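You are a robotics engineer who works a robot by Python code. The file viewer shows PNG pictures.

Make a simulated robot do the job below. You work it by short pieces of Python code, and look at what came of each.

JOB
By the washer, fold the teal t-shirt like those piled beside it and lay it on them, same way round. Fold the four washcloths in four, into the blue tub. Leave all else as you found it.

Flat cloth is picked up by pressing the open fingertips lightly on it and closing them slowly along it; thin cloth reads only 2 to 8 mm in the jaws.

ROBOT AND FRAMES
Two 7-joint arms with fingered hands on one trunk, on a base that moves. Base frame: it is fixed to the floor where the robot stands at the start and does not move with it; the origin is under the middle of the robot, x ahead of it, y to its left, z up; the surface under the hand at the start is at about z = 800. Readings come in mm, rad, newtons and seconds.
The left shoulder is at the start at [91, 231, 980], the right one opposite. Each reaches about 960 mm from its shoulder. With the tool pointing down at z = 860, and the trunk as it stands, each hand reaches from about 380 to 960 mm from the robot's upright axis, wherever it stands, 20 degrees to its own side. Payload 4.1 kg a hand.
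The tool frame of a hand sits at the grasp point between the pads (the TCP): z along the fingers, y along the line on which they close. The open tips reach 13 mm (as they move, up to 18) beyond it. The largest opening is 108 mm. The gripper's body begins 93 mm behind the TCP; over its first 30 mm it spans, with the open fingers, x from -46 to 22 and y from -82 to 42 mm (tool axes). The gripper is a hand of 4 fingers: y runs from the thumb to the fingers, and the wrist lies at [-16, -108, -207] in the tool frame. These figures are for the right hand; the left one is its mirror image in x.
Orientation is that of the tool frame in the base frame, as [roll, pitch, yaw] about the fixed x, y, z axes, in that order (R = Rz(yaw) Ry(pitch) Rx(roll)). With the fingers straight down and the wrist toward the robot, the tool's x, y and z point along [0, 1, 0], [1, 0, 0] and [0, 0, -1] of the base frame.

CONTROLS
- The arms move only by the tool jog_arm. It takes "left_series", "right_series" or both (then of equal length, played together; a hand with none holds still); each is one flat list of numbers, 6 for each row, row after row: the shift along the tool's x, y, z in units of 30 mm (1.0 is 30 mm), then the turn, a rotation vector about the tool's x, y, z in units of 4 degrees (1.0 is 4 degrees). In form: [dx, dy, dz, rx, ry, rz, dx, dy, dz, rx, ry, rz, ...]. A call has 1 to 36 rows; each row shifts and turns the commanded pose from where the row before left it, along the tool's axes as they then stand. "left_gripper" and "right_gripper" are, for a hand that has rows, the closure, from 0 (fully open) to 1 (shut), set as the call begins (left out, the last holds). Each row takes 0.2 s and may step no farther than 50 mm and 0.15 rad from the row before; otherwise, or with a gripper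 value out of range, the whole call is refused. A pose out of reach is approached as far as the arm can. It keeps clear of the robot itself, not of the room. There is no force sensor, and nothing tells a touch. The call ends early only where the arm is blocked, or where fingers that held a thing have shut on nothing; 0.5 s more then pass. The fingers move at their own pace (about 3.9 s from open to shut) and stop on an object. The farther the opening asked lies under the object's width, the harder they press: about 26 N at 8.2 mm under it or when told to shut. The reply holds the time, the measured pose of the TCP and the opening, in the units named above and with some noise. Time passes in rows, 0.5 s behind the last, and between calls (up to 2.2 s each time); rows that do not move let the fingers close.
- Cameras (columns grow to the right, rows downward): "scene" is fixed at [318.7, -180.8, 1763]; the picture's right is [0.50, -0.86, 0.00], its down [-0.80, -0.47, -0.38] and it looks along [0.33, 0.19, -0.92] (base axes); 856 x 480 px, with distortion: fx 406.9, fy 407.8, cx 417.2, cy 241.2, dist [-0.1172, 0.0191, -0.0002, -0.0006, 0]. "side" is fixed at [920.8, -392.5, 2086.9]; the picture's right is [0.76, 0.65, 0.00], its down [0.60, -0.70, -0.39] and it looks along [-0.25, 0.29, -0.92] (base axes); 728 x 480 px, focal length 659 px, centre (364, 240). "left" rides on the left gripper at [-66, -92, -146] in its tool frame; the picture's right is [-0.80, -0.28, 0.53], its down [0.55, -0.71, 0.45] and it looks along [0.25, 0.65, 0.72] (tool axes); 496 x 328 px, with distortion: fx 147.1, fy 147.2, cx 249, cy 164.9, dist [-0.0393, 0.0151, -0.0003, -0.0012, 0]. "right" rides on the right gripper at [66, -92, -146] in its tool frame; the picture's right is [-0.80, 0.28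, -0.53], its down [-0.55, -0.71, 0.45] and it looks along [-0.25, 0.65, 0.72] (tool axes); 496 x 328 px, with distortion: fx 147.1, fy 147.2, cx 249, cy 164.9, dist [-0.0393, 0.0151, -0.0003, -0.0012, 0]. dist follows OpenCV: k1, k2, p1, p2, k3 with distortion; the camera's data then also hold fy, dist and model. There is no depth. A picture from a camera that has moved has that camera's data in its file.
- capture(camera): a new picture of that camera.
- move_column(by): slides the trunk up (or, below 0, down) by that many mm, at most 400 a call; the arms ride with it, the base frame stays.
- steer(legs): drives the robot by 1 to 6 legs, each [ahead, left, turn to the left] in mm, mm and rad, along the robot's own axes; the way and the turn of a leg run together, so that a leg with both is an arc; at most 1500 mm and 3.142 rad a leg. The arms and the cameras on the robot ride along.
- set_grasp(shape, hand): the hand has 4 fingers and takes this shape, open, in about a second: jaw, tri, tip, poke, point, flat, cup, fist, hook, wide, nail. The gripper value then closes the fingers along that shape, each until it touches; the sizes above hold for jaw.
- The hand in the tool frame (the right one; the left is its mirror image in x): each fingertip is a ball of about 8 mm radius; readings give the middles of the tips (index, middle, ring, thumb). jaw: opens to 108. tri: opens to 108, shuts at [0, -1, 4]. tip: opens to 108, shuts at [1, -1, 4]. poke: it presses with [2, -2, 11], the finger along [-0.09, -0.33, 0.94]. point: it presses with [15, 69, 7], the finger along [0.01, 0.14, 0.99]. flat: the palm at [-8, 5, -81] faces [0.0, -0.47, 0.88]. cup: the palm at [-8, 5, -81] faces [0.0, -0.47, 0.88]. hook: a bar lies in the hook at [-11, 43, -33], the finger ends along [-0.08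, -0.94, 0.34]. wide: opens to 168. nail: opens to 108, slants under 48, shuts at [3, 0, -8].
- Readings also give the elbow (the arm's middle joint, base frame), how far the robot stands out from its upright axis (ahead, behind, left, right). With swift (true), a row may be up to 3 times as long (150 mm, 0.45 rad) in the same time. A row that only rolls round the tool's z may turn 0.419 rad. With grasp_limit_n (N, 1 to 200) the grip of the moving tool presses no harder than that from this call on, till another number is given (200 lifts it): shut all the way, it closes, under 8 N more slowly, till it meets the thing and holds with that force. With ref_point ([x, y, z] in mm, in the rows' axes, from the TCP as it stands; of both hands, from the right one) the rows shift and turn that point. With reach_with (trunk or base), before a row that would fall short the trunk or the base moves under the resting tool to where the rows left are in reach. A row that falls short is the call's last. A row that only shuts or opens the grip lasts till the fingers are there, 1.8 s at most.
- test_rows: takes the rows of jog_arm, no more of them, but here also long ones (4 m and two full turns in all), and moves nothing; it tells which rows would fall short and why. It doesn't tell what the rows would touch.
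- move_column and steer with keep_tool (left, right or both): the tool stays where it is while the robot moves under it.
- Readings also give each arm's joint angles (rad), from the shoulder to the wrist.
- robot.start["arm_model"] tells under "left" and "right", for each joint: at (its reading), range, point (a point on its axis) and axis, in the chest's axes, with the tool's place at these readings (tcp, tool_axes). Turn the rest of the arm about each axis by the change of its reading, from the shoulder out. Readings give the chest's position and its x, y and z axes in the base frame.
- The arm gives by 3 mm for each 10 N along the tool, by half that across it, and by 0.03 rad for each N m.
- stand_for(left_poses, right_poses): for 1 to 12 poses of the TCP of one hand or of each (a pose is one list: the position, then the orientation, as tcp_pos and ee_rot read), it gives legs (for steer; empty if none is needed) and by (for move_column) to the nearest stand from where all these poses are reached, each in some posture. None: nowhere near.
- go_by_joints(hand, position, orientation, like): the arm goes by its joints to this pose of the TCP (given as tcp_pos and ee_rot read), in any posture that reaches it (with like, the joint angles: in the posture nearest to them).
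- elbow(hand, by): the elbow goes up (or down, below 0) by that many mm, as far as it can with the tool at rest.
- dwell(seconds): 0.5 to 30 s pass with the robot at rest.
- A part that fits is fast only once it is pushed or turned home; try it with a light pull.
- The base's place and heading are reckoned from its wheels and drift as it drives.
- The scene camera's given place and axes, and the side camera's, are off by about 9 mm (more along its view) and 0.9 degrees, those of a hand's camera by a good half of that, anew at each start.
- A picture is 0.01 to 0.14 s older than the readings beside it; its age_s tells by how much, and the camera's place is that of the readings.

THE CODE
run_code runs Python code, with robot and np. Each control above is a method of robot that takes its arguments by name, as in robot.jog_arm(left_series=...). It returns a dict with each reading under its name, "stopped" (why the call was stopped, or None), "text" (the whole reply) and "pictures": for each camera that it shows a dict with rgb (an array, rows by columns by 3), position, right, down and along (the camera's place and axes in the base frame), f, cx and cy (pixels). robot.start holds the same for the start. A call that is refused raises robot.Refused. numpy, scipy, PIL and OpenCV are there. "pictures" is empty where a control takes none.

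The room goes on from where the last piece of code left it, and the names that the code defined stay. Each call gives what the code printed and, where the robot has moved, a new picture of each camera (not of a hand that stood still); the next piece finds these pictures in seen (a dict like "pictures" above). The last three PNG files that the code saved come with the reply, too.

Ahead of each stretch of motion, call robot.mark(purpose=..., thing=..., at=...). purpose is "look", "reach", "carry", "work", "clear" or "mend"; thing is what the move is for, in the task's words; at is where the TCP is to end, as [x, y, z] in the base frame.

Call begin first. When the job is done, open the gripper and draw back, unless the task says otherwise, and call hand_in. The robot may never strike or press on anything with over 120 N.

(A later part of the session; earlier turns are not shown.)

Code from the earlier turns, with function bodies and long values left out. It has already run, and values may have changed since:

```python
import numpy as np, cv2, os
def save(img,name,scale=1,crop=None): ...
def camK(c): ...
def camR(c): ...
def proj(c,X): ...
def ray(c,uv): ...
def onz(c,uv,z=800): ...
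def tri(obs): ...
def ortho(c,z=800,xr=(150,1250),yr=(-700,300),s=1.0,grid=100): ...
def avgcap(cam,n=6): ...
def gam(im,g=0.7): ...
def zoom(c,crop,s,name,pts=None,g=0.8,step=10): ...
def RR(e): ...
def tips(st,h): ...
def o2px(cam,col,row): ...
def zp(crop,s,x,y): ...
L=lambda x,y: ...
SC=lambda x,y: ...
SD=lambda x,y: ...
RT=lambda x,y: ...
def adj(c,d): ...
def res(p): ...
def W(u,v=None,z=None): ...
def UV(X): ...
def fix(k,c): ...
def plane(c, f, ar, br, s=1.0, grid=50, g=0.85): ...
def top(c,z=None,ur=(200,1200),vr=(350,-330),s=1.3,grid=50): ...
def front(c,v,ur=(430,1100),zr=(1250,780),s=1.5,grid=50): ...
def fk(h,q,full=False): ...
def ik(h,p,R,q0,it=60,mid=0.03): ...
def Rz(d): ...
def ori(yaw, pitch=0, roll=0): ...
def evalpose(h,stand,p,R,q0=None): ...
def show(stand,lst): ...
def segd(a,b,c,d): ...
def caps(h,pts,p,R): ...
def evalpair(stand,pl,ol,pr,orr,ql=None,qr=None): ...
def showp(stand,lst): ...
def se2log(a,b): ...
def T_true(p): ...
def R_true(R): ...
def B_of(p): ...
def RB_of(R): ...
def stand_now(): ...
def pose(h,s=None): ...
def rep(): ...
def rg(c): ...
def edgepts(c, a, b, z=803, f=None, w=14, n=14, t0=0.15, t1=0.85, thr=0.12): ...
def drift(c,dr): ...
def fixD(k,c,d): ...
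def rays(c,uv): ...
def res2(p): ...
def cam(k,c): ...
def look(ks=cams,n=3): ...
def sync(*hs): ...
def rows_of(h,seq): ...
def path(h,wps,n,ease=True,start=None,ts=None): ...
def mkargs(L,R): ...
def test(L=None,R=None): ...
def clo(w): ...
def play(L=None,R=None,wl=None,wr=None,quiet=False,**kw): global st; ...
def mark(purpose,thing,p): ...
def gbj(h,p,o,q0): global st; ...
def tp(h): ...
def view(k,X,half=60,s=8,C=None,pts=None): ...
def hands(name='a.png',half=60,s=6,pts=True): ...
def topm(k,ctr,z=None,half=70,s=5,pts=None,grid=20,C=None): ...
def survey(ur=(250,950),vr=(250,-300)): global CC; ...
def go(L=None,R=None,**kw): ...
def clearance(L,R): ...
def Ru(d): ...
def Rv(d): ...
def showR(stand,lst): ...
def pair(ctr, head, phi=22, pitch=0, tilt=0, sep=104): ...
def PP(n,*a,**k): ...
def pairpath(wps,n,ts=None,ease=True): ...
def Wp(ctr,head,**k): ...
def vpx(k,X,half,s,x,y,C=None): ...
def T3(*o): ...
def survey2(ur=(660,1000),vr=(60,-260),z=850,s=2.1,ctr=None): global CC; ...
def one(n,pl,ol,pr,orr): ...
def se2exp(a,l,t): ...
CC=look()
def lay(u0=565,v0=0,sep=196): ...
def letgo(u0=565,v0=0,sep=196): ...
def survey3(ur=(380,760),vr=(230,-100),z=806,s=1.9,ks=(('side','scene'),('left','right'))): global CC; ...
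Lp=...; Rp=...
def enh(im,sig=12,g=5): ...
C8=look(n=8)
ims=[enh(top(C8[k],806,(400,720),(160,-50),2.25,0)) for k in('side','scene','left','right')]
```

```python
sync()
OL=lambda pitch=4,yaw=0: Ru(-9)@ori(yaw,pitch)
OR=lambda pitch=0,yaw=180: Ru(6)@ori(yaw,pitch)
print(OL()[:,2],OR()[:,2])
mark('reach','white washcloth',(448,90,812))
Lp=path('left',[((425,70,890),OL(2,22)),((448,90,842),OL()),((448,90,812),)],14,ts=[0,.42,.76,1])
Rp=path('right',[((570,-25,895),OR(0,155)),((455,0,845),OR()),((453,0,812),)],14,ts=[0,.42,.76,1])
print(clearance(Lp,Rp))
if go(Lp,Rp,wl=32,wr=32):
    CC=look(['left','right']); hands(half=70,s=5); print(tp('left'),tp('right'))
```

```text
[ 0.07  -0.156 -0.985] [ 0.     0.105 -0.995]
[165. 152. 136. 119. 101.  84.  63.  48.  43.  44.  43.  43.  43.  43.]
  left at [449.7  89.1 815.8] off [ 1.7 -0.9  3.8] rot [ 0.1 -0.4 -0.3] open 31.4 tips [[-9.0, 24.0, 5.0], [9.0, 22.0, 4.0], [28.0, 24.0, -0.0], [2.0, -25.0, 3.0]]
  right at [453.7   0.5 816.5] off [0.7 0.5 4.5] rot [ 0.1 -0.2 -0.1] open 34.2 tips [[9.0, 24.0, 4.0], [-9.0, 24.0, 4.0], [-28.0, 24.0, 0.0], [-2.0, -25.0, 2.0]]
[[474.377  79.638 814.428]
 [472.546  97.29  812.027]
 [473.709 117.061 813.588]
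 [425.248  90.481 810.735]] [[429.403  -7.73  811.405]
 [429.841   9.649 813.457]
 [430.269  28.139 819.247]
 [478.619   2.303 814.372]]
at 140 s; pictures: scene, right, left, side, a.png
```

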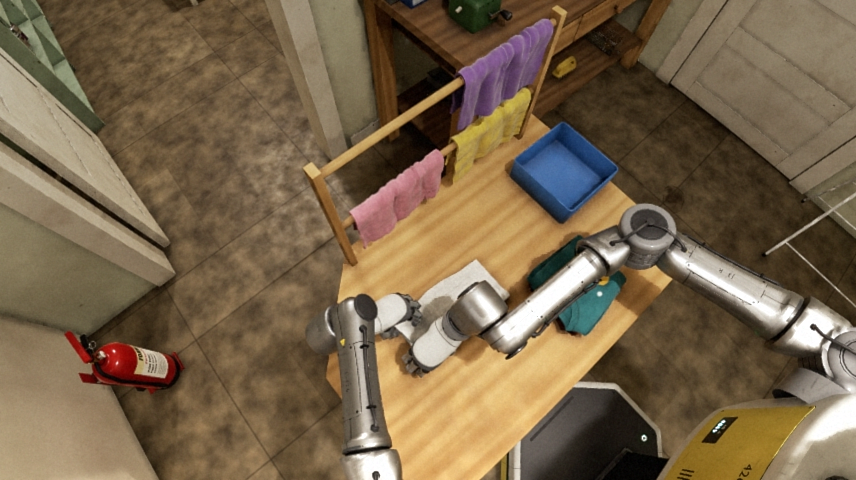

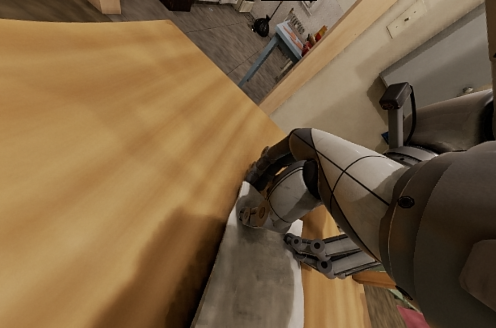

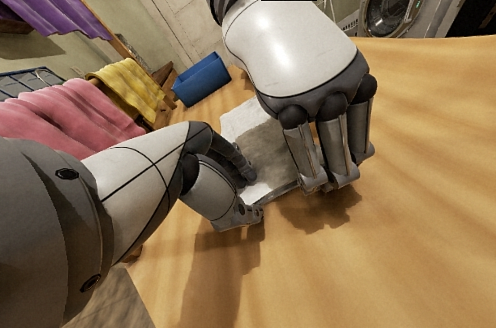

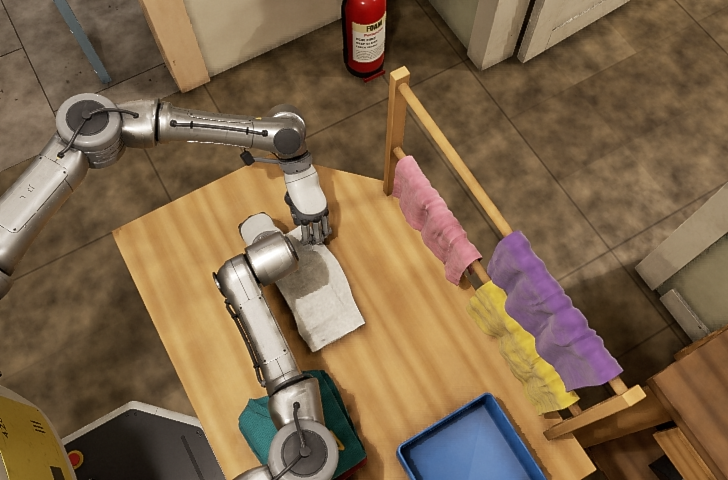

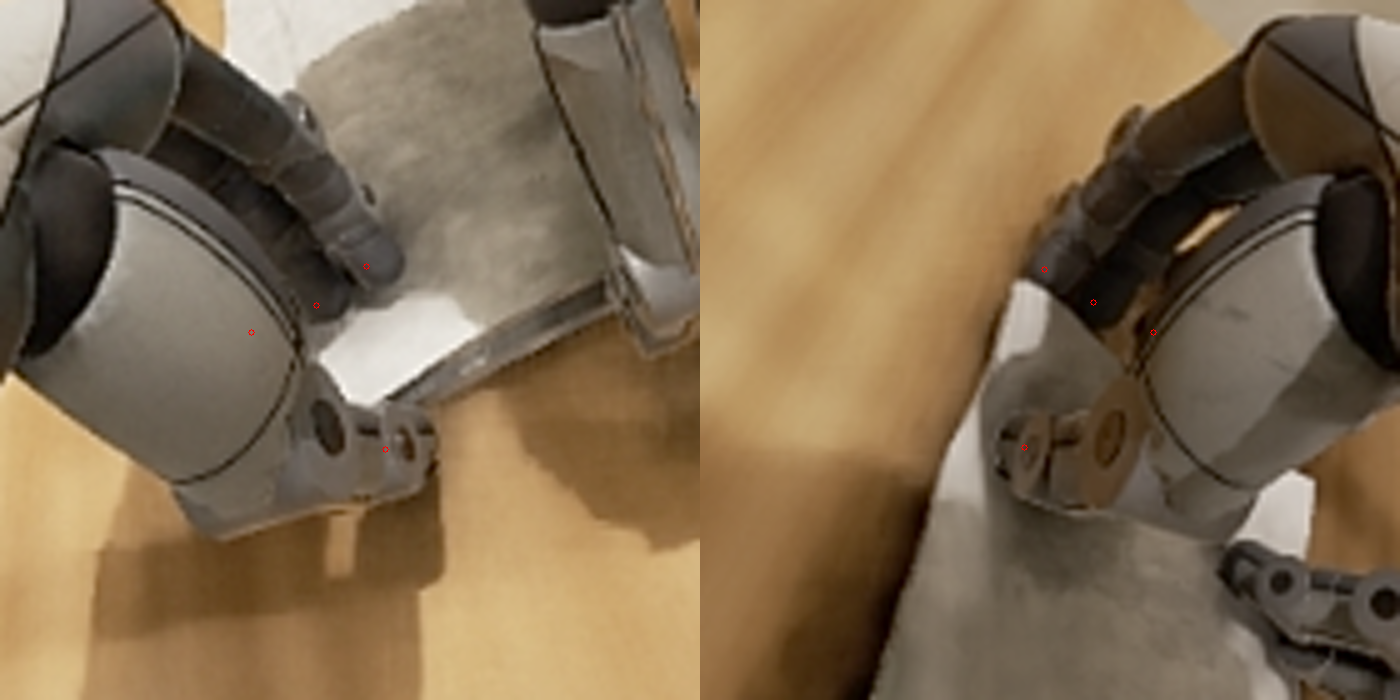

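```python
mark('work','white washcloth',(660,90,830))
Lp=path('left',[((467,90,812.5),)],5,ease=False); Rp=path('right',[((467,0,813),)],5,ease=False); Lp+=[Lp[-1]]*3; Rp+=[Rp[-1]]*3
go(Lp,Rp,wl=0,wr=0,grasp_limit_n=14)
ts=[0,.16,.42,.72,1]
Lp=path('left',[((474,90,840),),((525,91,888),OL(-3)),((605,91,875),OL(-15)),((658,90,832),OL(-22))],13,ts=ts)
Rp=path('right',[((474,0,840),),((525,-1,888),OR(4)),((605,-1,875),OR(10)),((658,0,832),OR(12))],13,ts=ts)
print(clearance(Lp,Rp))
if go(Lp,Rp):
    survey3(); save(np.hstack([view(h,pose(h)[0]+[-40,0,0],120,3) for h in('left','right')]),'a.png')
```

```text
left at [467.7  88.7 816.9] off [ 0.7 -1.3  4.4] rot [ 0.  -0.3 -0.2] open 0.0 tips [[-9.0, 3.0, 4.0], [10.0, 6.0, 2.0], [28.0, 1.0, 0.0], [1.0, -15.0, 4.0]]
  right at [466.8   1.  818.2] off [-0.2  1.   5.2] rot [ 0.2 -0.  -0.1] open 0.0 tips [[10.0, 6.0, 5.0], [-9.0, 8.0, 6.0], [-28.0, 0.0, -0.0], [0.0, -13.0, 4.0]]
[42. 42. 42. 42. 43. 42. 42. 41. 41. 40. 39. 38. 38.]
  left at [659.4  89.2 831.2] off [ 1.4 -0.8 -0.8] rot [-0.2 -0.1 -0.1] open 0.0 tips [[-9.0, 2.0, 4.0], [10.0, 7.0, 4.0], [28.0, 1.0, 0.0], [0.0, -13.0, 4.0]]
  right at [659.9   0.2 833. ] off [1.9 0.2 1. ] rot [-0.   0.2 -0.1] open 0.0 tips [[8.0, 7.0, 6.0], [-9.0, 8.0, 6.0], [-28.0, 0.0, -0.0], [1.0, -11.0, 4.0]]
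at 147 s; pictures: scene, right, left, side, b.png, a.png
```

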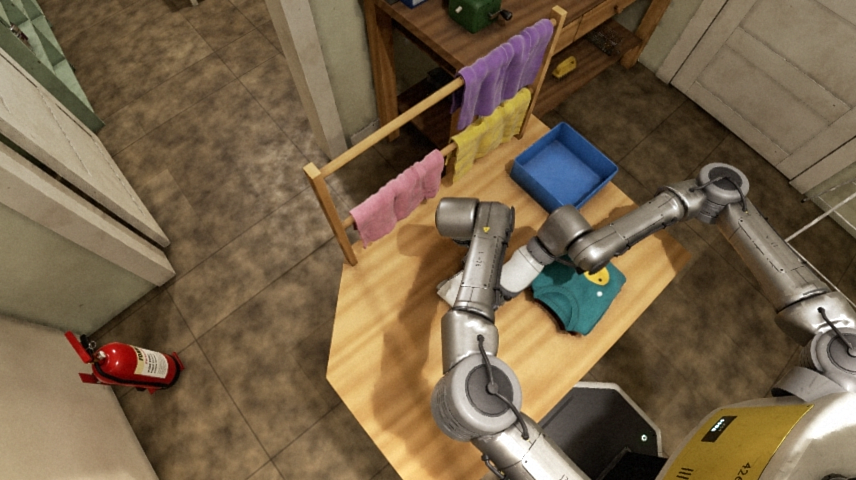

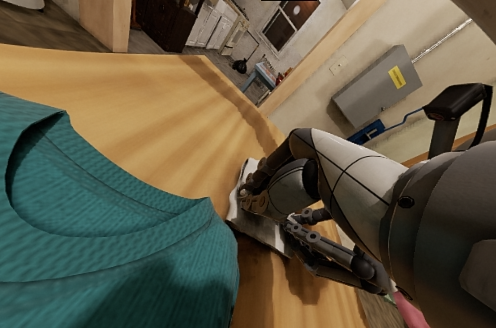

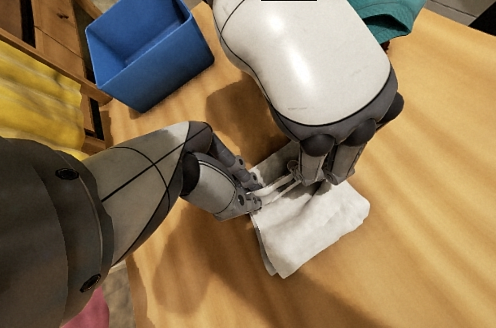

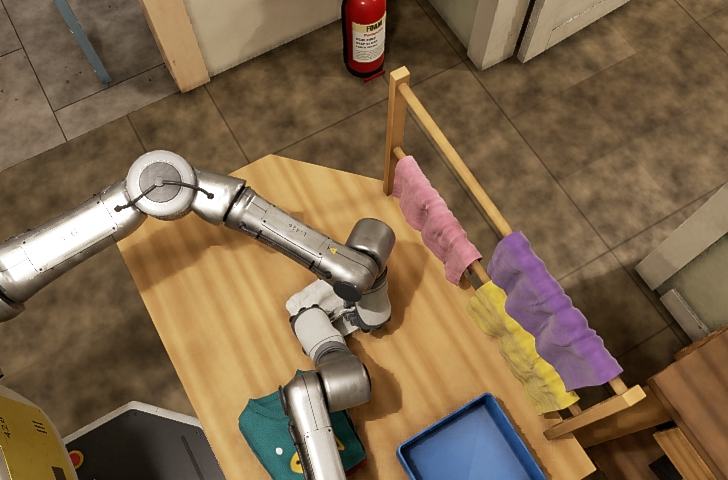

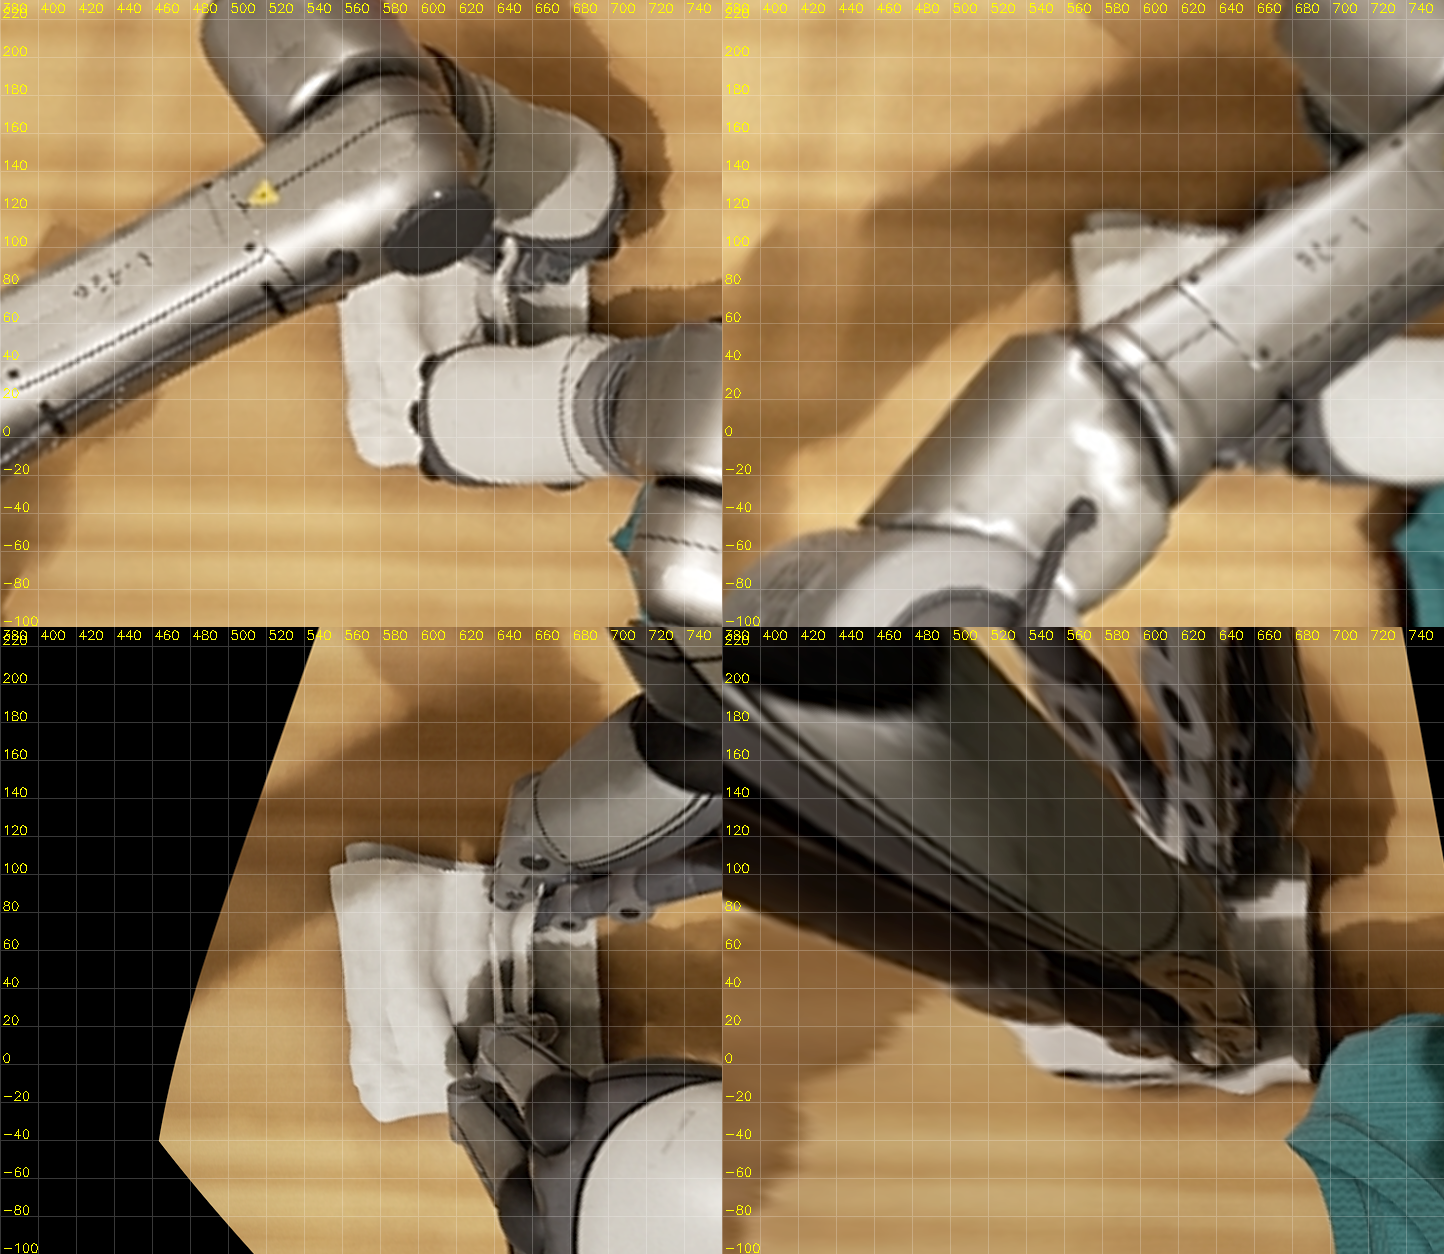

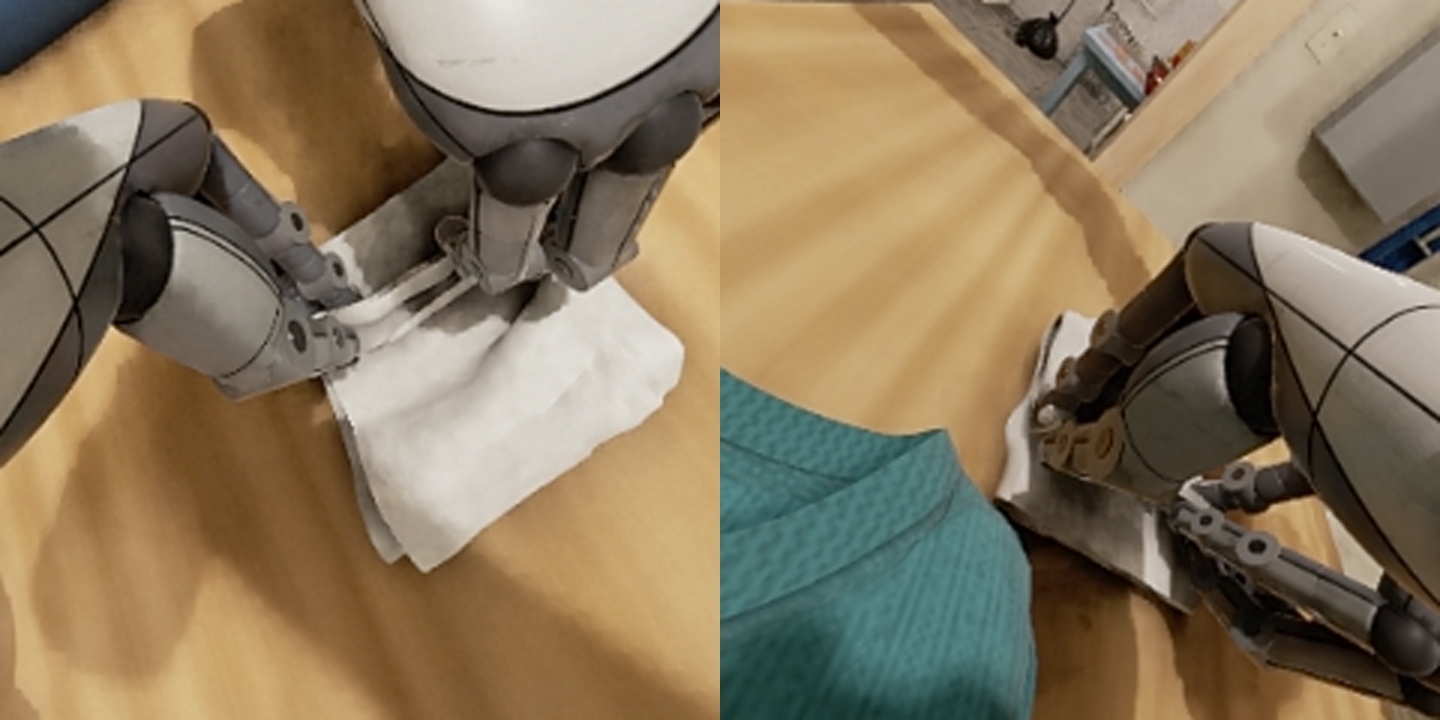

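```python
def fold_letgo(uL,vL,vR,uf,vc):
    ts=[0,.22,.42,.56,1]
    Lp=path('left',[((uL+10,vL+3,830),OL(-14)),((uL+42,vL+8,830),OL(0)),((uL+50,vL+15,870),OL(4)),((uL-60,vL+50,1040),ori(45,20))],16,ts=ts,ease=False)
    Rp=path('right',[((uL+10,vR+4,830),OR(8)),((uL+42,vR+12,830),OR(0)),((uL+44,vR+12,870),OR(0)),((uf+35,vc-25,880),ori(180,-8))],16,ts=ts,ease=False)
    return Lp,Rp
mark('clear','white washcloth',(600,25,880))
Lp,Rp=fold_letgo(658,90,0,562,48); print(clearance(Lp,Rp))
go(Lp,Rp,wl=34,wr=36) and survey3(ur=(480,780),vr=(180,-70),z=812,s=2.4)
```

```text
[38. 38. 38. 38. 37. 36. 37. 40. 43. 41. 42. 43. 46. 50. 52. 50.]
  left at [ 599.8  139.7 1038. ] off [ 1.8 -0.3 -2. ] rot [-0.1 -0.  -0.3] open 34.2 tips [[-8.0, 25.0, 4.0], [10.0, 25.0, 4.0], [28.0, 25.0, 1.0], [2.0, -25.0, 3.0]]
  right at [598.2  23.3 879.4] off [ 1.2  0.3 -0.6] rot [-0.1 -0.1 -0.1] open 35.2 tips [[9.0, 26.0, 6.0], [-9.0, 26.0, 4.0], [-28.0, 26.0, 0.0], [-2.0, -27.0, 2.0]]
at 151 s; pictures: scene, right, left, side, b.png
```

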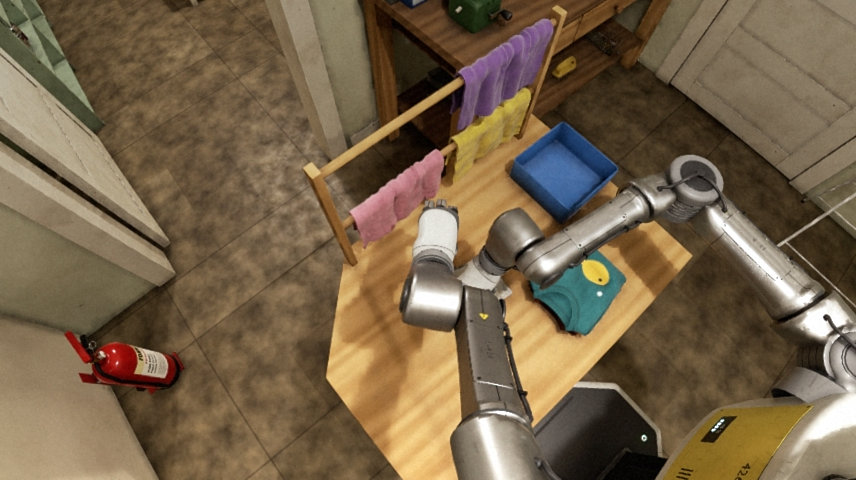

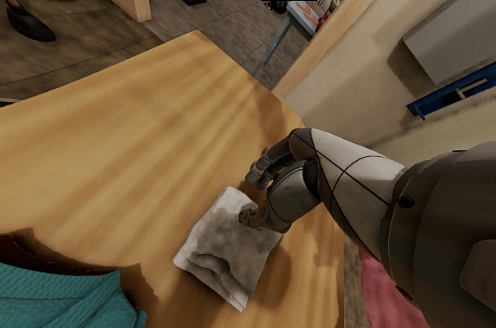

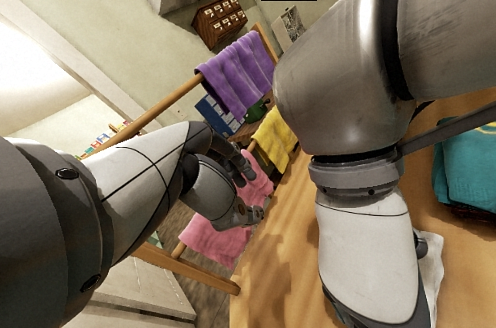

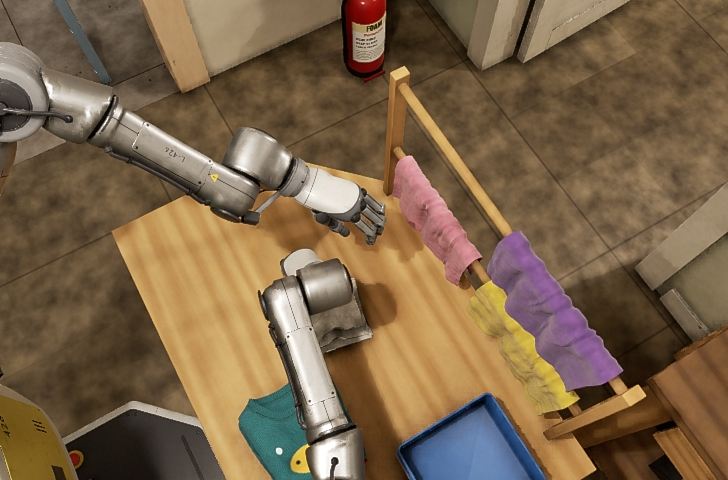

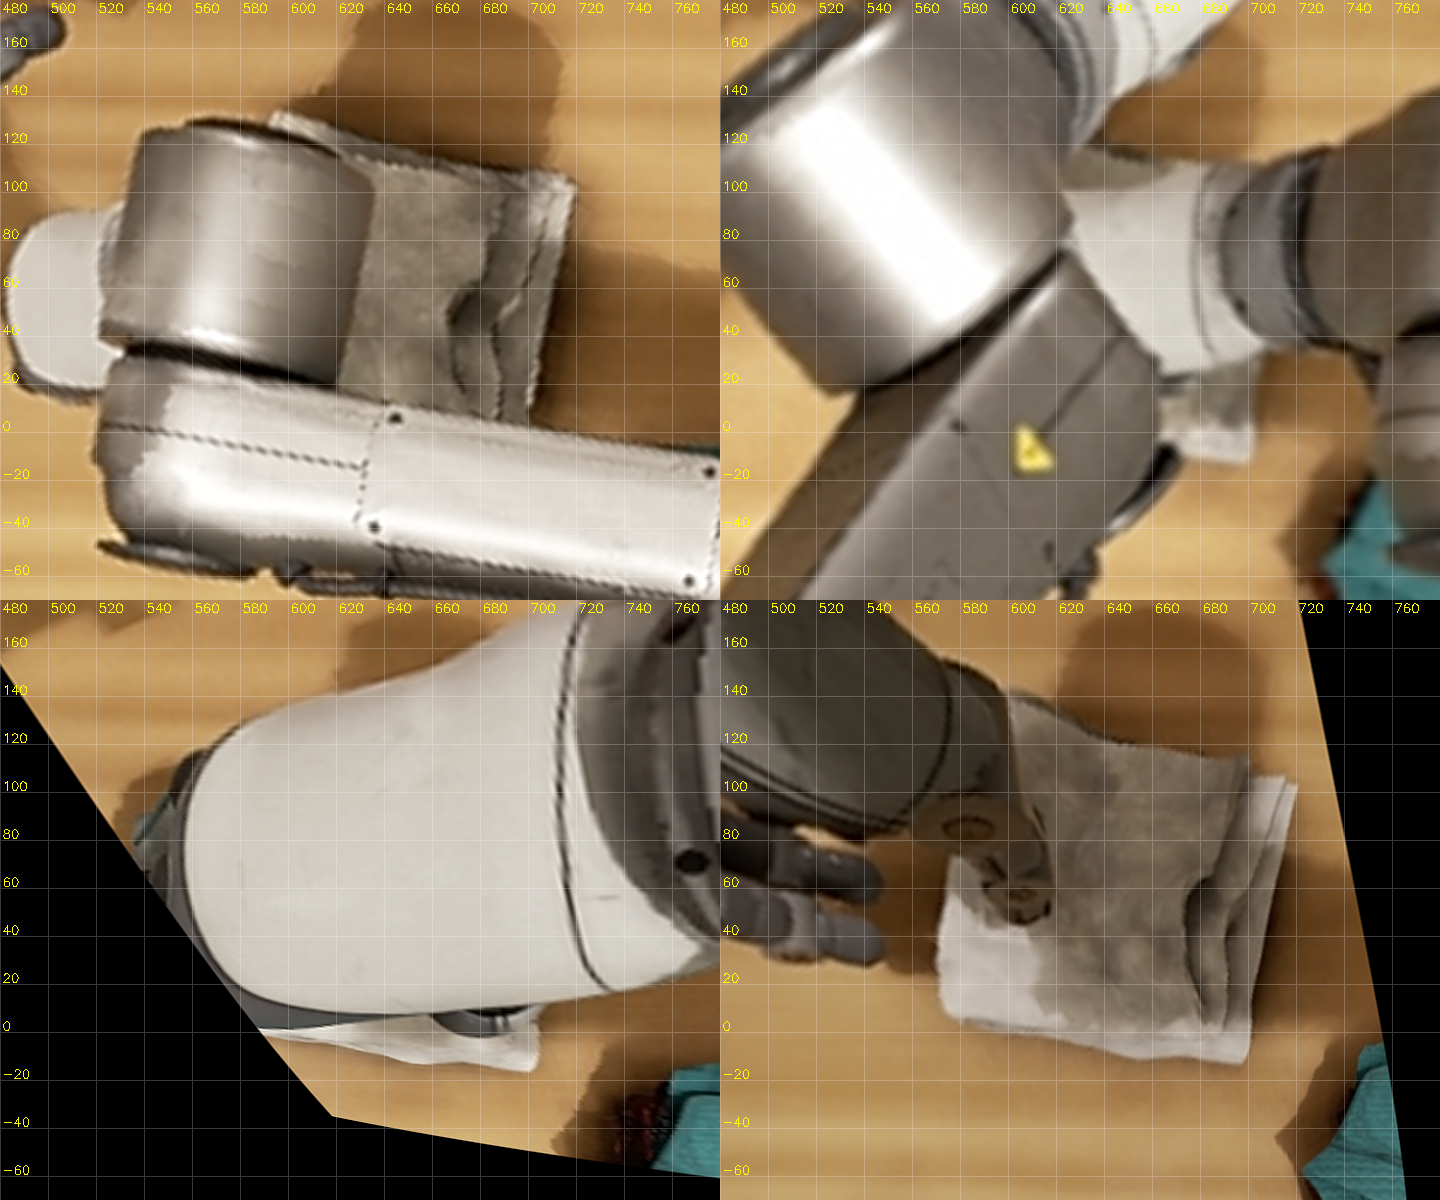

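```python
zoom(CC['right'],(160,175,300,325),8,'a.png',g=0.7,step=20)
zoom(CC['side'],(300,275,385,360),12,'b.png',g=0.7,step=20)
```

```text
at 151 s; pictures: a.png, b.png
```

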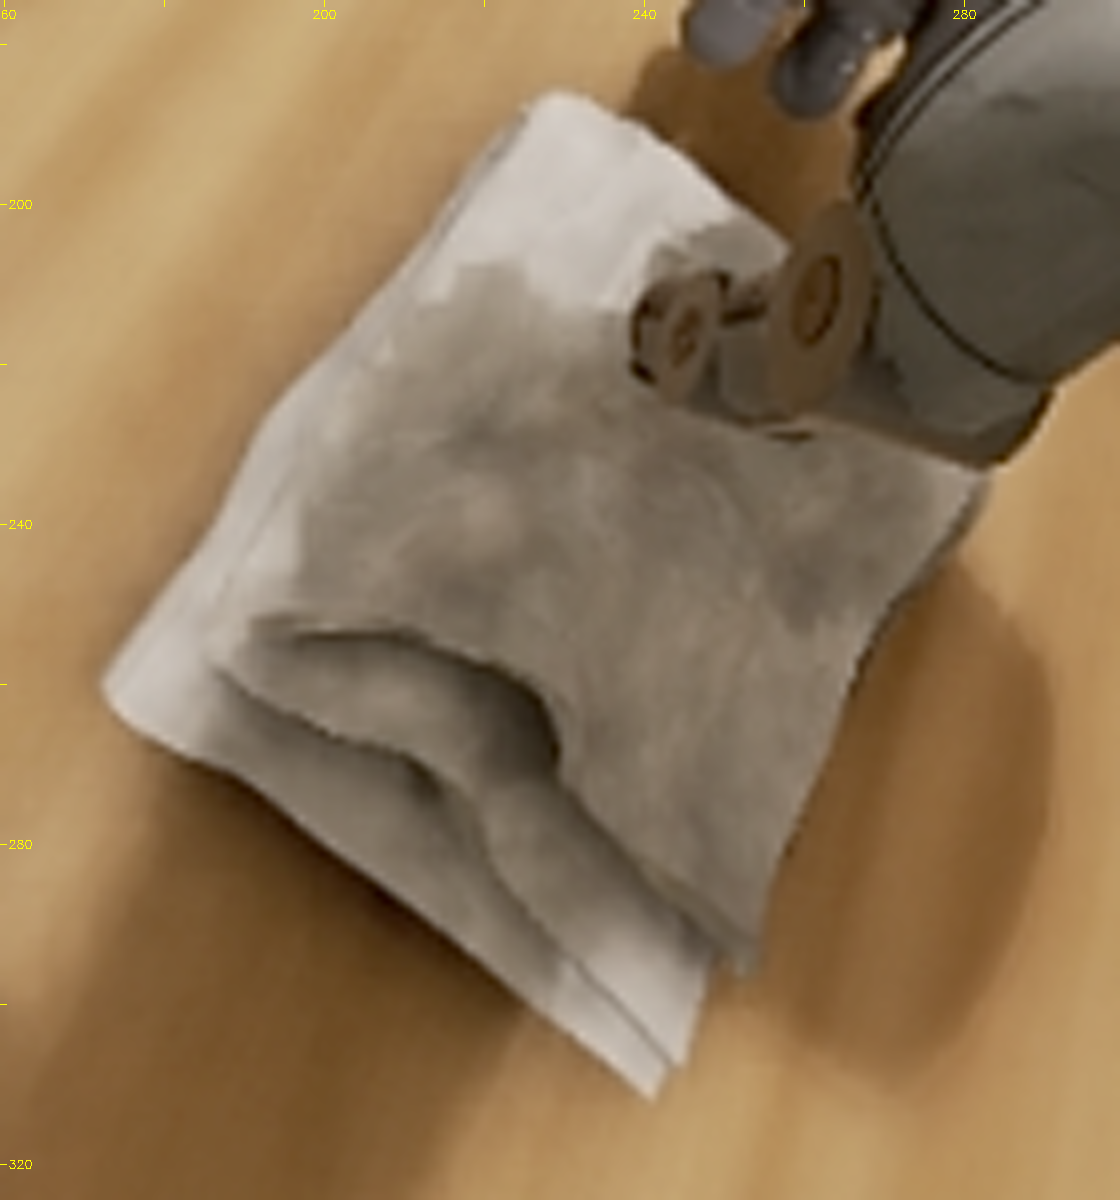

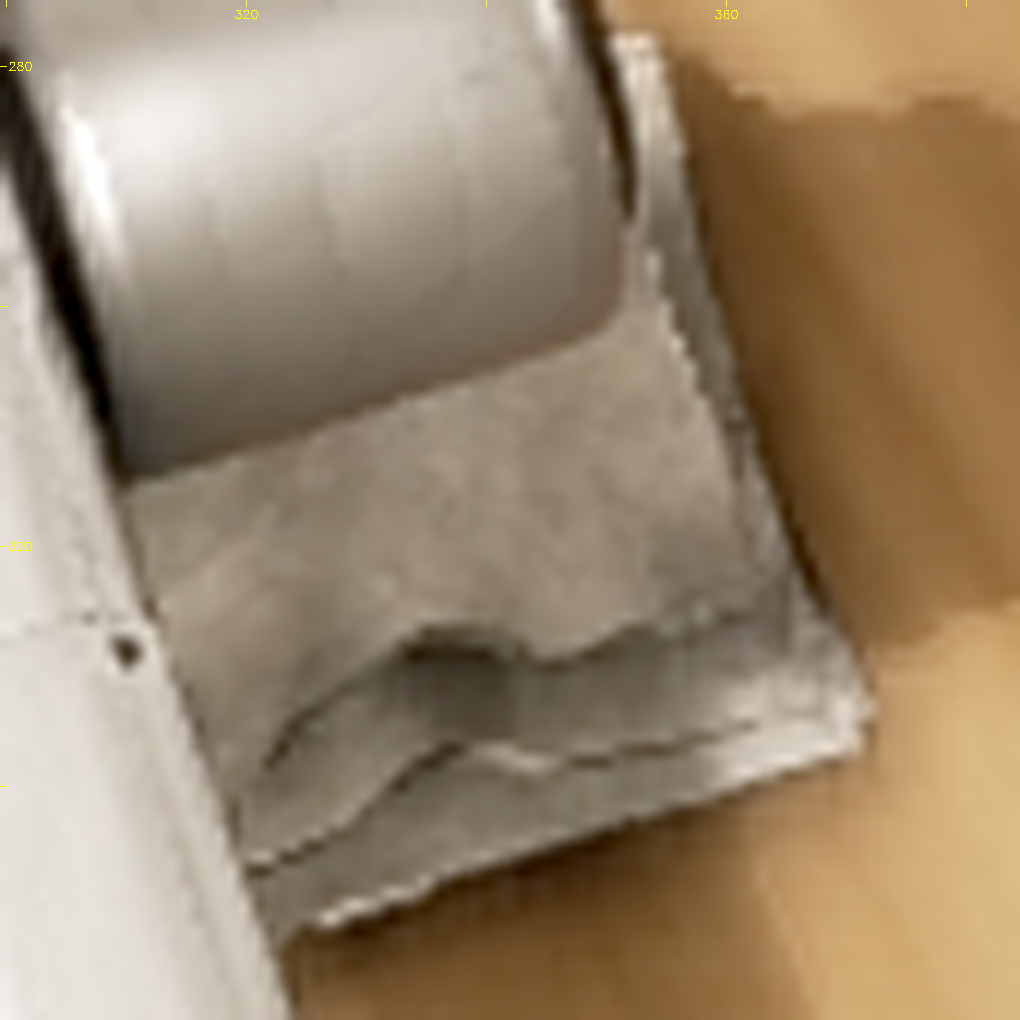

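```python
sync()
def pick_sq(e,yaw,Lgoal,n=9):
    d=-np.array([np.cos(np.radians(yaw)),np.sin(np.radians(yaw)),0]); p=np.r_[e,816.5]+18*d
    Rp=path('right',[(p+[0,0,30],(yaw,-12)),(p,)],n,ts=[0,.6,1]); Lp=path('left',Lgoal,n) if Lgoal else None
    print(clearance(Lp,Rp))
    return go(Lp,Rp,wr=36),p,d
mark('reach','white washcloth',(604,60,817))
ok,p,d=pick_sq((586,63),171,[((540,195,1200),(80,45))])
CC=look(['right','side']); save(np.hstack([view('right',pose('right')[0],90,4),view('side',pose('right')[0],60,6)]),'a.png'); print(tp('right'))
```

```text
[ 51.  58.  66.  77.  96. 117. 129. 141. 150.]
NOT RUN: left hand would fall short: row 5, 6, 7, 8, 9 (row 5: joint 3, 5 at its end (1 is at the shoulder); short by 8.0 mm and 0.052 rad; another posture of the arm reaches the last pose; with reach_with the robot looks for a place from which the rows are in reach)
left fingertips at the last pose, as now bent (base frame): [[582.0, 29.0, 1216.0], [566.0, 38.0, 1216.0], [549.0, 44.0, 1218.0], [557.0, 2.0, 1181.0]]
right fingertips at the last pose, as now bent (base frame): [[560.0, -130.0, 806.0], [567.0, -113.0, 807.0], [575.0, -96.0, 811.0], [610.0, -143.0, 819.0]]
[[573.529  14.133 870.347]
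 [573.552  32.735 871.724]
 [572.728  51.344 875.505]
 [624.868  25.391 880.873]]
at 151 s; pictures: scene, side, a.png
```

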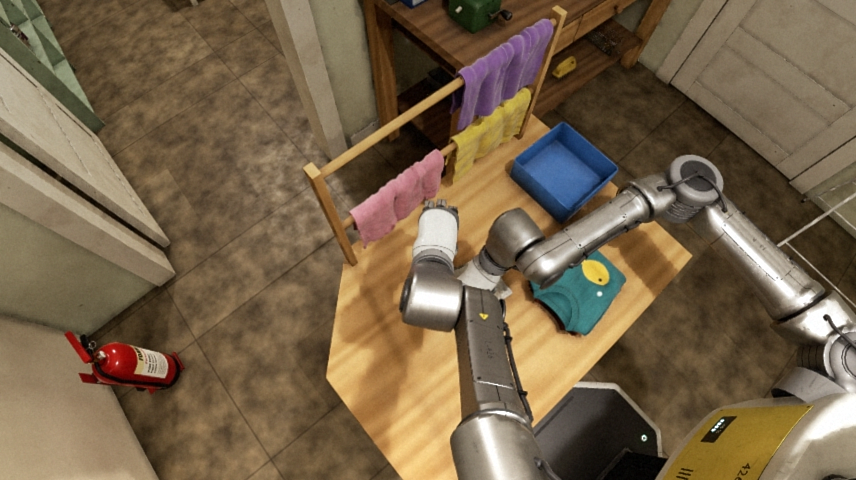

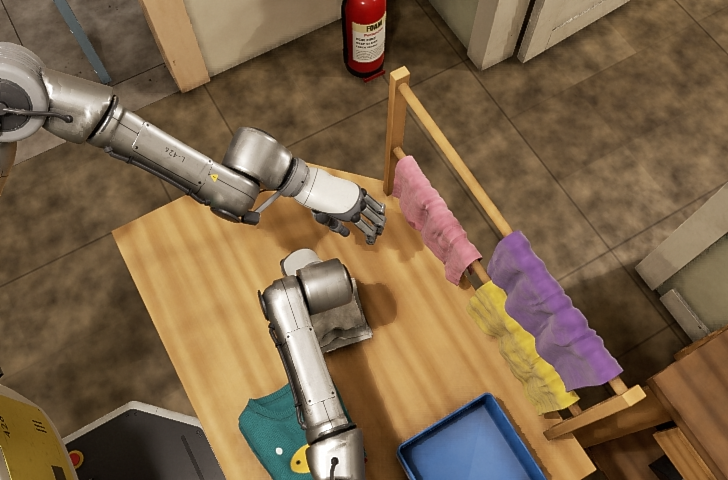

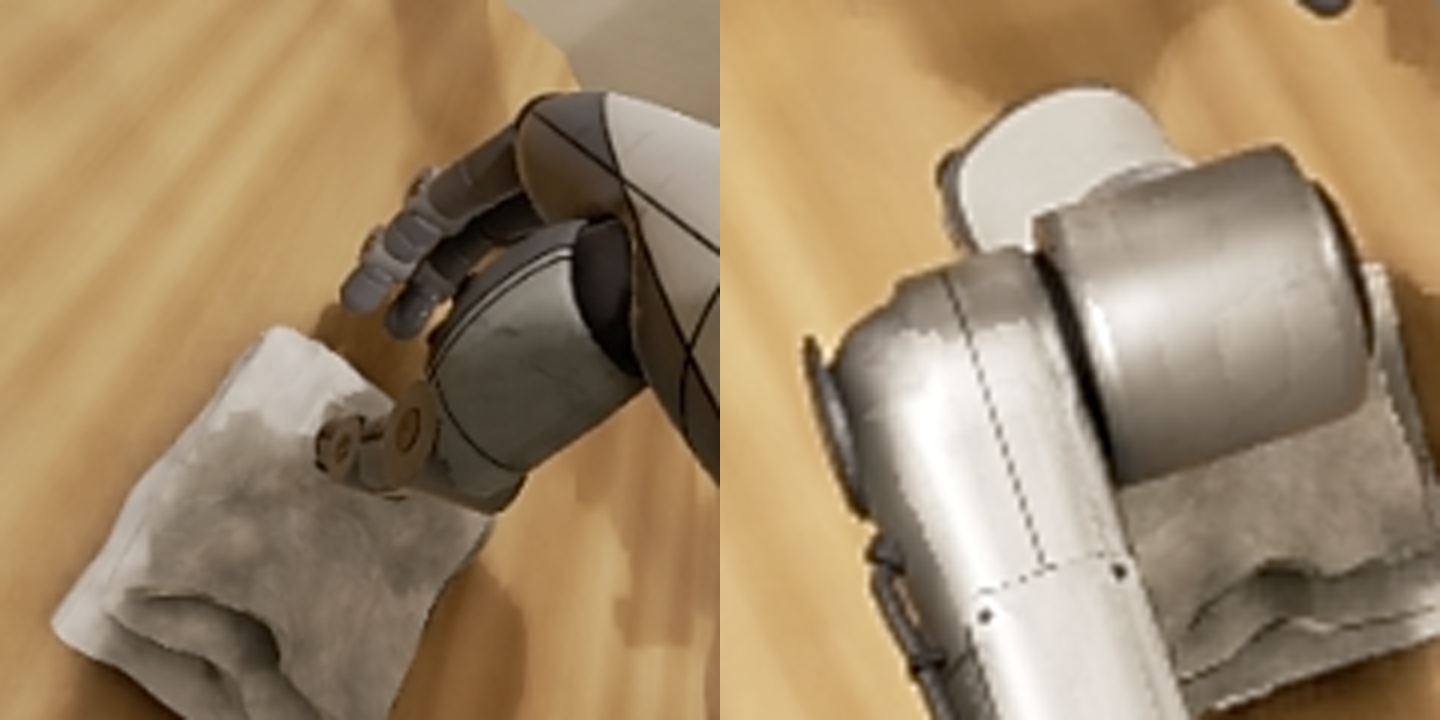

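```python
rep()
for g in ([((540,170,1100),(80,10))],[((530,160,1060),(75,8)),((540,185,1130),(87,25))],[((520,150,1040),(60,5))]):
    print(g,test(path('left',g,9),None).split('\n')[0])
```

```text
t 151.0 stopped None stand [ 691.7 -589.3   90.2 1120.3]
  left [ 599.8  139.7 1038. ] z [ 0.24  0.24 -0.94] y [0.67 0.66 0.34] open 34.2 q [ 2.28  0.83 -2.44  1.86  2.14  0.19  0.18] elbow [ 351. -229. 1401.]
  right [598.2  23.3 879.4] z [ 0.14 -0.   -0.99] y [-0.99  0.   -0.14] open 35.2 q [ 1.44  0.52 -1.28  1.65  1.6  -1.05 -0.19] elbow [ 986. -115. 1118.]
[((540, 170, 1100), (80, 10))] left hand would fall short: row 5, 6, 7, 8 (row 5: joint 3, 5 at its end (1 is at the shoulder); short by 6.0 mm and 0.052 rad; another posture of the arm reaches the last pose; with reach_with the robot looks for a place from which the rows are in reach)
[((530, 160, 1060), (75, 8)), ((540, 185, 1130), (87, 25))] left hand would fall short: row 4, 5, 6, 7, 8 (row 4: joint 3, 5 at its end (1 is at the shoulder); short by 8.0 mm and 0.087 rad; another posture of the arm reaches the last pose; with reach_with the robot looks for a place from which the rows are in reach)
[((520, 150, 1040), (60, 5))] every row is in reach
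at 151 s; pictures: scene, side
```

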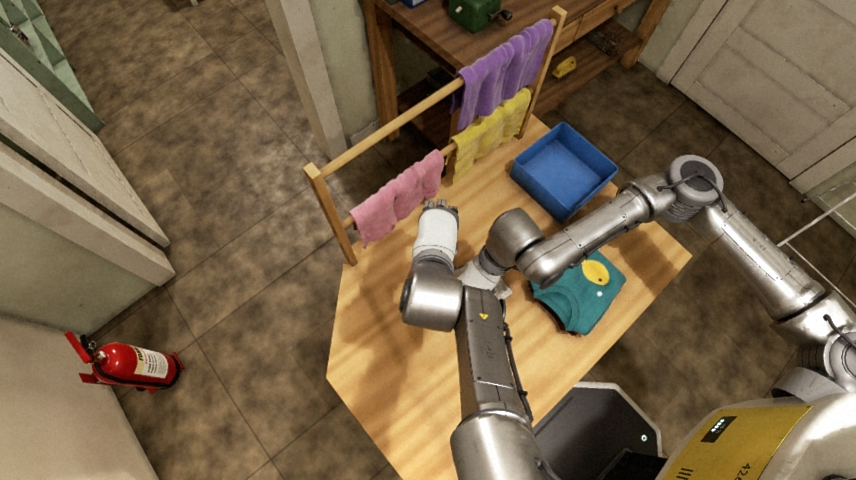

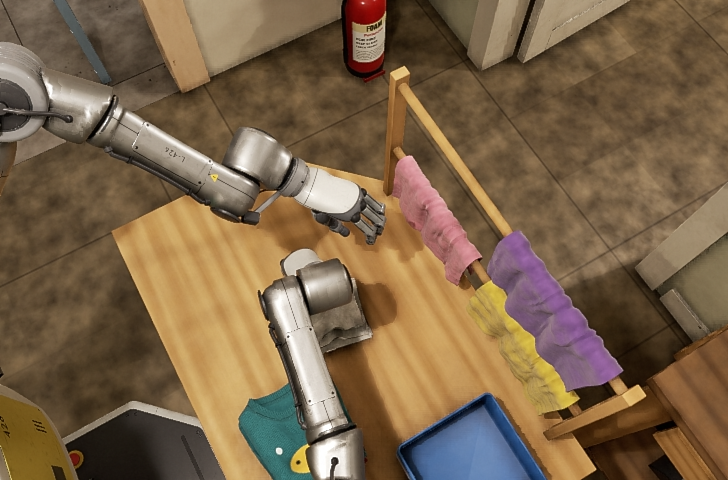

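```python
st=robot.elbow(hand='left',by=-230); sync(); rep()
ok,p,d=pick_sq((586,63),171,[((540,195,1200),(80,45))])
CC=look(['right','side']); save(np.hstack([view('right',pose('right')[0],90,4),view('side',pose('right')[0],60,6)]),'a.png'); print(tp('right'))
```

```text
t 151.7 stopped None stand [ 691.7 -589.3   90.2 1120.7]
  left [ 599.6  139.3 1037.7] z [ 0.24  0.24 -0.94] y [0.67 0.66 0.34] open 34.2 q [ 2.25  0.86 -2.37  1.84  2.27  0.13  0.03] elbow [ 340. -227. 1395.]
  right [598.1  23.2 879.4] z [ 0.14 -0.   -0.99] y [-0.99  0.   -0.14] open 35.2 q [ 1.44  0.52 -1.28  1.65  1.6  -1.05 -0.19] elbow [ 986. -115. 1118.]
[ 51.  58.  66.  77.  96. 117. 129. 141. 150.]
NOT RUN: left hand would fall short: row 5, 6, 7, 8, 9 (row 5: joint 3, 5 at its end (1 is at the shoulder); short by 8.0 mm and 0.052 rad; another posture of the arm reaches the last pose; with reach_with the robot looks for a place from which the rows are in reach)
left fingertips at the last pose, as now bent (base frame): [[583.0, 30.0, 1216.0], [567.0, 38.0, 1216.0], [550.0, 44.0, 1219.0], [557.0, 2.0, 1181.0]]
right fingertips at the last pose, as now bent (base frame): [[560.0, -130.0, 806.0], [567.0, -113.0, 807.0], [575.0, -96.0, 811.0], [610.0, -143.0, 819.0]]
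[[573.465  14.007 870.347]
 [573.488  32.61  871.724]
 [572.664  51.218 875.505]
 [624.804  25.265 880.873]]
at 152 s; pictures: scene, side, a.png
```

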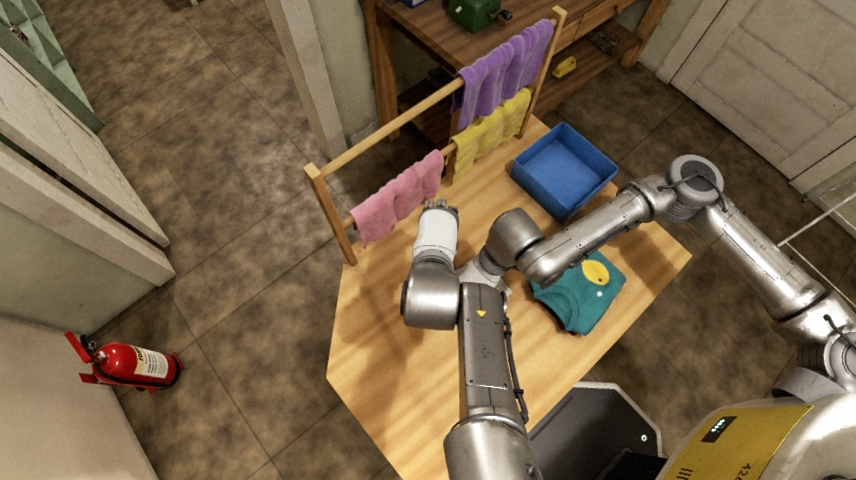

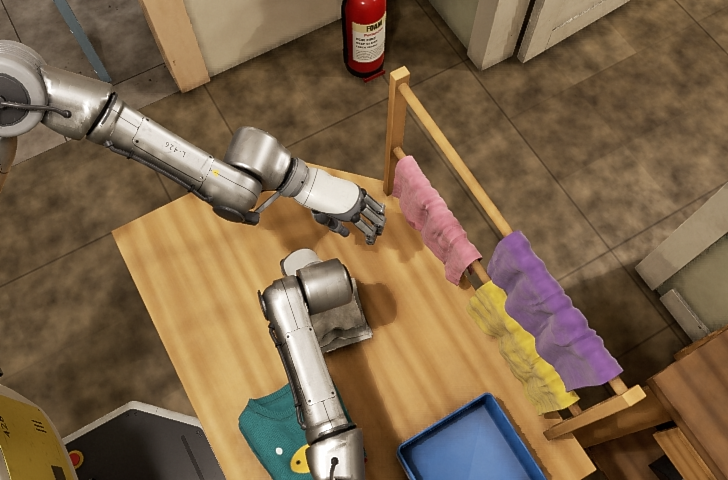

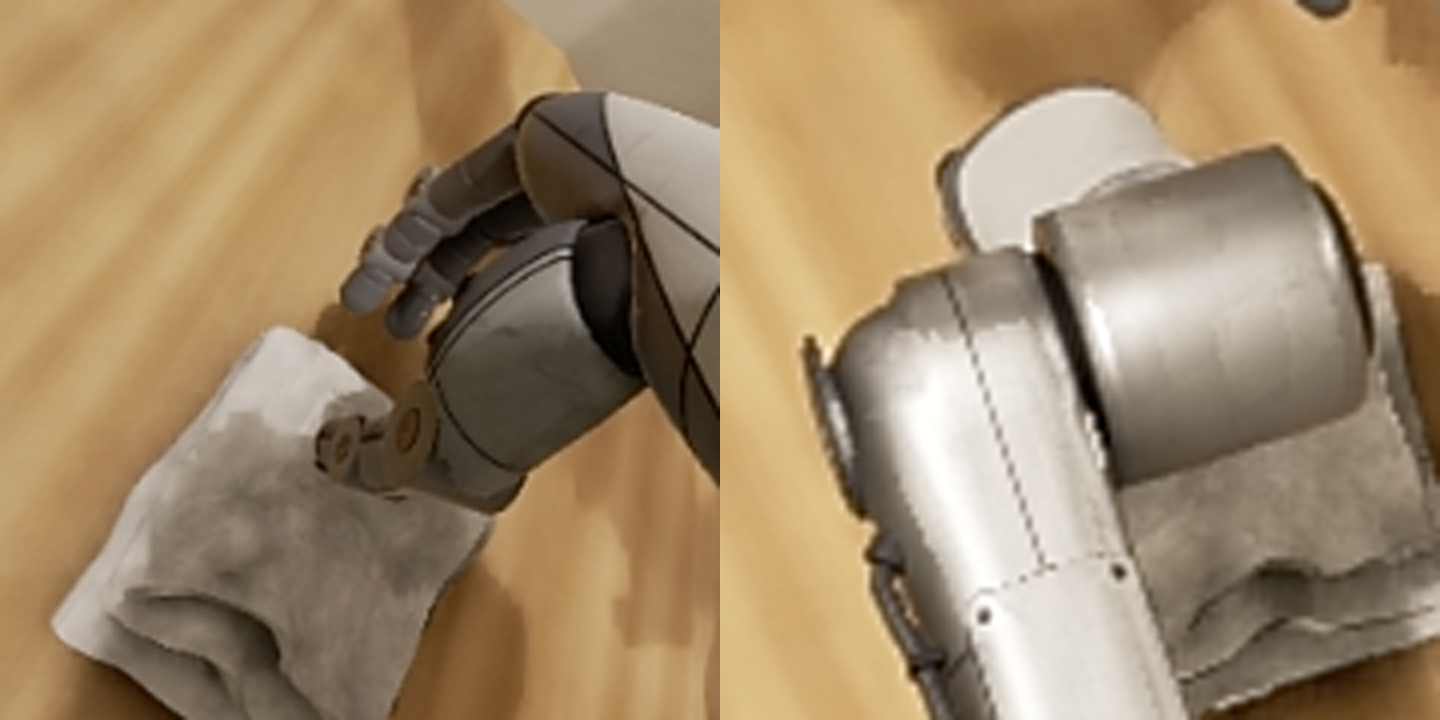

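```python
def jsim(h,p,o,q0):
    sd=stand_now(); q1=evalpose(h,sd,p,ori(*o),q0)[0]; qa=np.array(st[h+'_joint angles']); oth='right' if h=='left' else 'left'
    Rc=Rz(sd[2]); pc=np.array([sd[0],sd[1],sd[3]])+Rc@[9,0,0]
    b=evalpose(oth,sd,*pose(oth),st[oth+'_joint angles']); cb=caps(oth,b[4],*pose(oth)); out=[]
    for s in np.linspace(0,1,9):
        t,R,pts,_=fk(h,qa+(q1-qa)*s,True); t=Rc@t+pc; R=Rc@R; ca=caps(h,pts@Rc.T+pc,t,R)
        out.append([*t,min(segd(x[0],x[1],y[0],y[1])-x[2]-y[2] for x in ca for y in cb),max(max(x[0][1],x[1][1])+x[2] for x in ca)])
    return q1,np.array(out)
QW=[1.55,1.06,-1.4,1.74,0.2,-0.95,1.6]
q1,o=jsim('left',(540,165,1200),(80,45),QW); print(q1); print(o.round(0))
if o[:,3].min()>25 and o[:,4].max()<270:
    gbj('left',(540,165,1200),(80,45),QW); sync(); rep()
    ok,p,d=pick_sq((586,63),171,None,n=6)
    CC=look(['right','side']); save(np.hstack([view('right',pose('right')[0],90,4),view('side',pose('right')[0],60,6)]),'a.png'); print(tp('right'))
```

```text
[ 1.518  1.16  -1.302  2.008  0.326 -0.981  1.538]
[[ 602.  138. 1044.   46.  183.]
 [ 627.  113. 1025.   15.  165.]
 [ 640.   98. 1016.   -4.  154.]
 [ 643.   95. 1018.  -11.  151.]
 [ 639.  103. 1030.   -6.  156.]
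 [ 628.  119. 1054.   12.  167.]
 [ 608.  139. 1091.   44.  185.]
 [ 579.  156. 1140.   75.  200.]
 [ 540.  165. 1200.  106.  206.]]
at 152 s; pictures: none, as the robot has not moved
```

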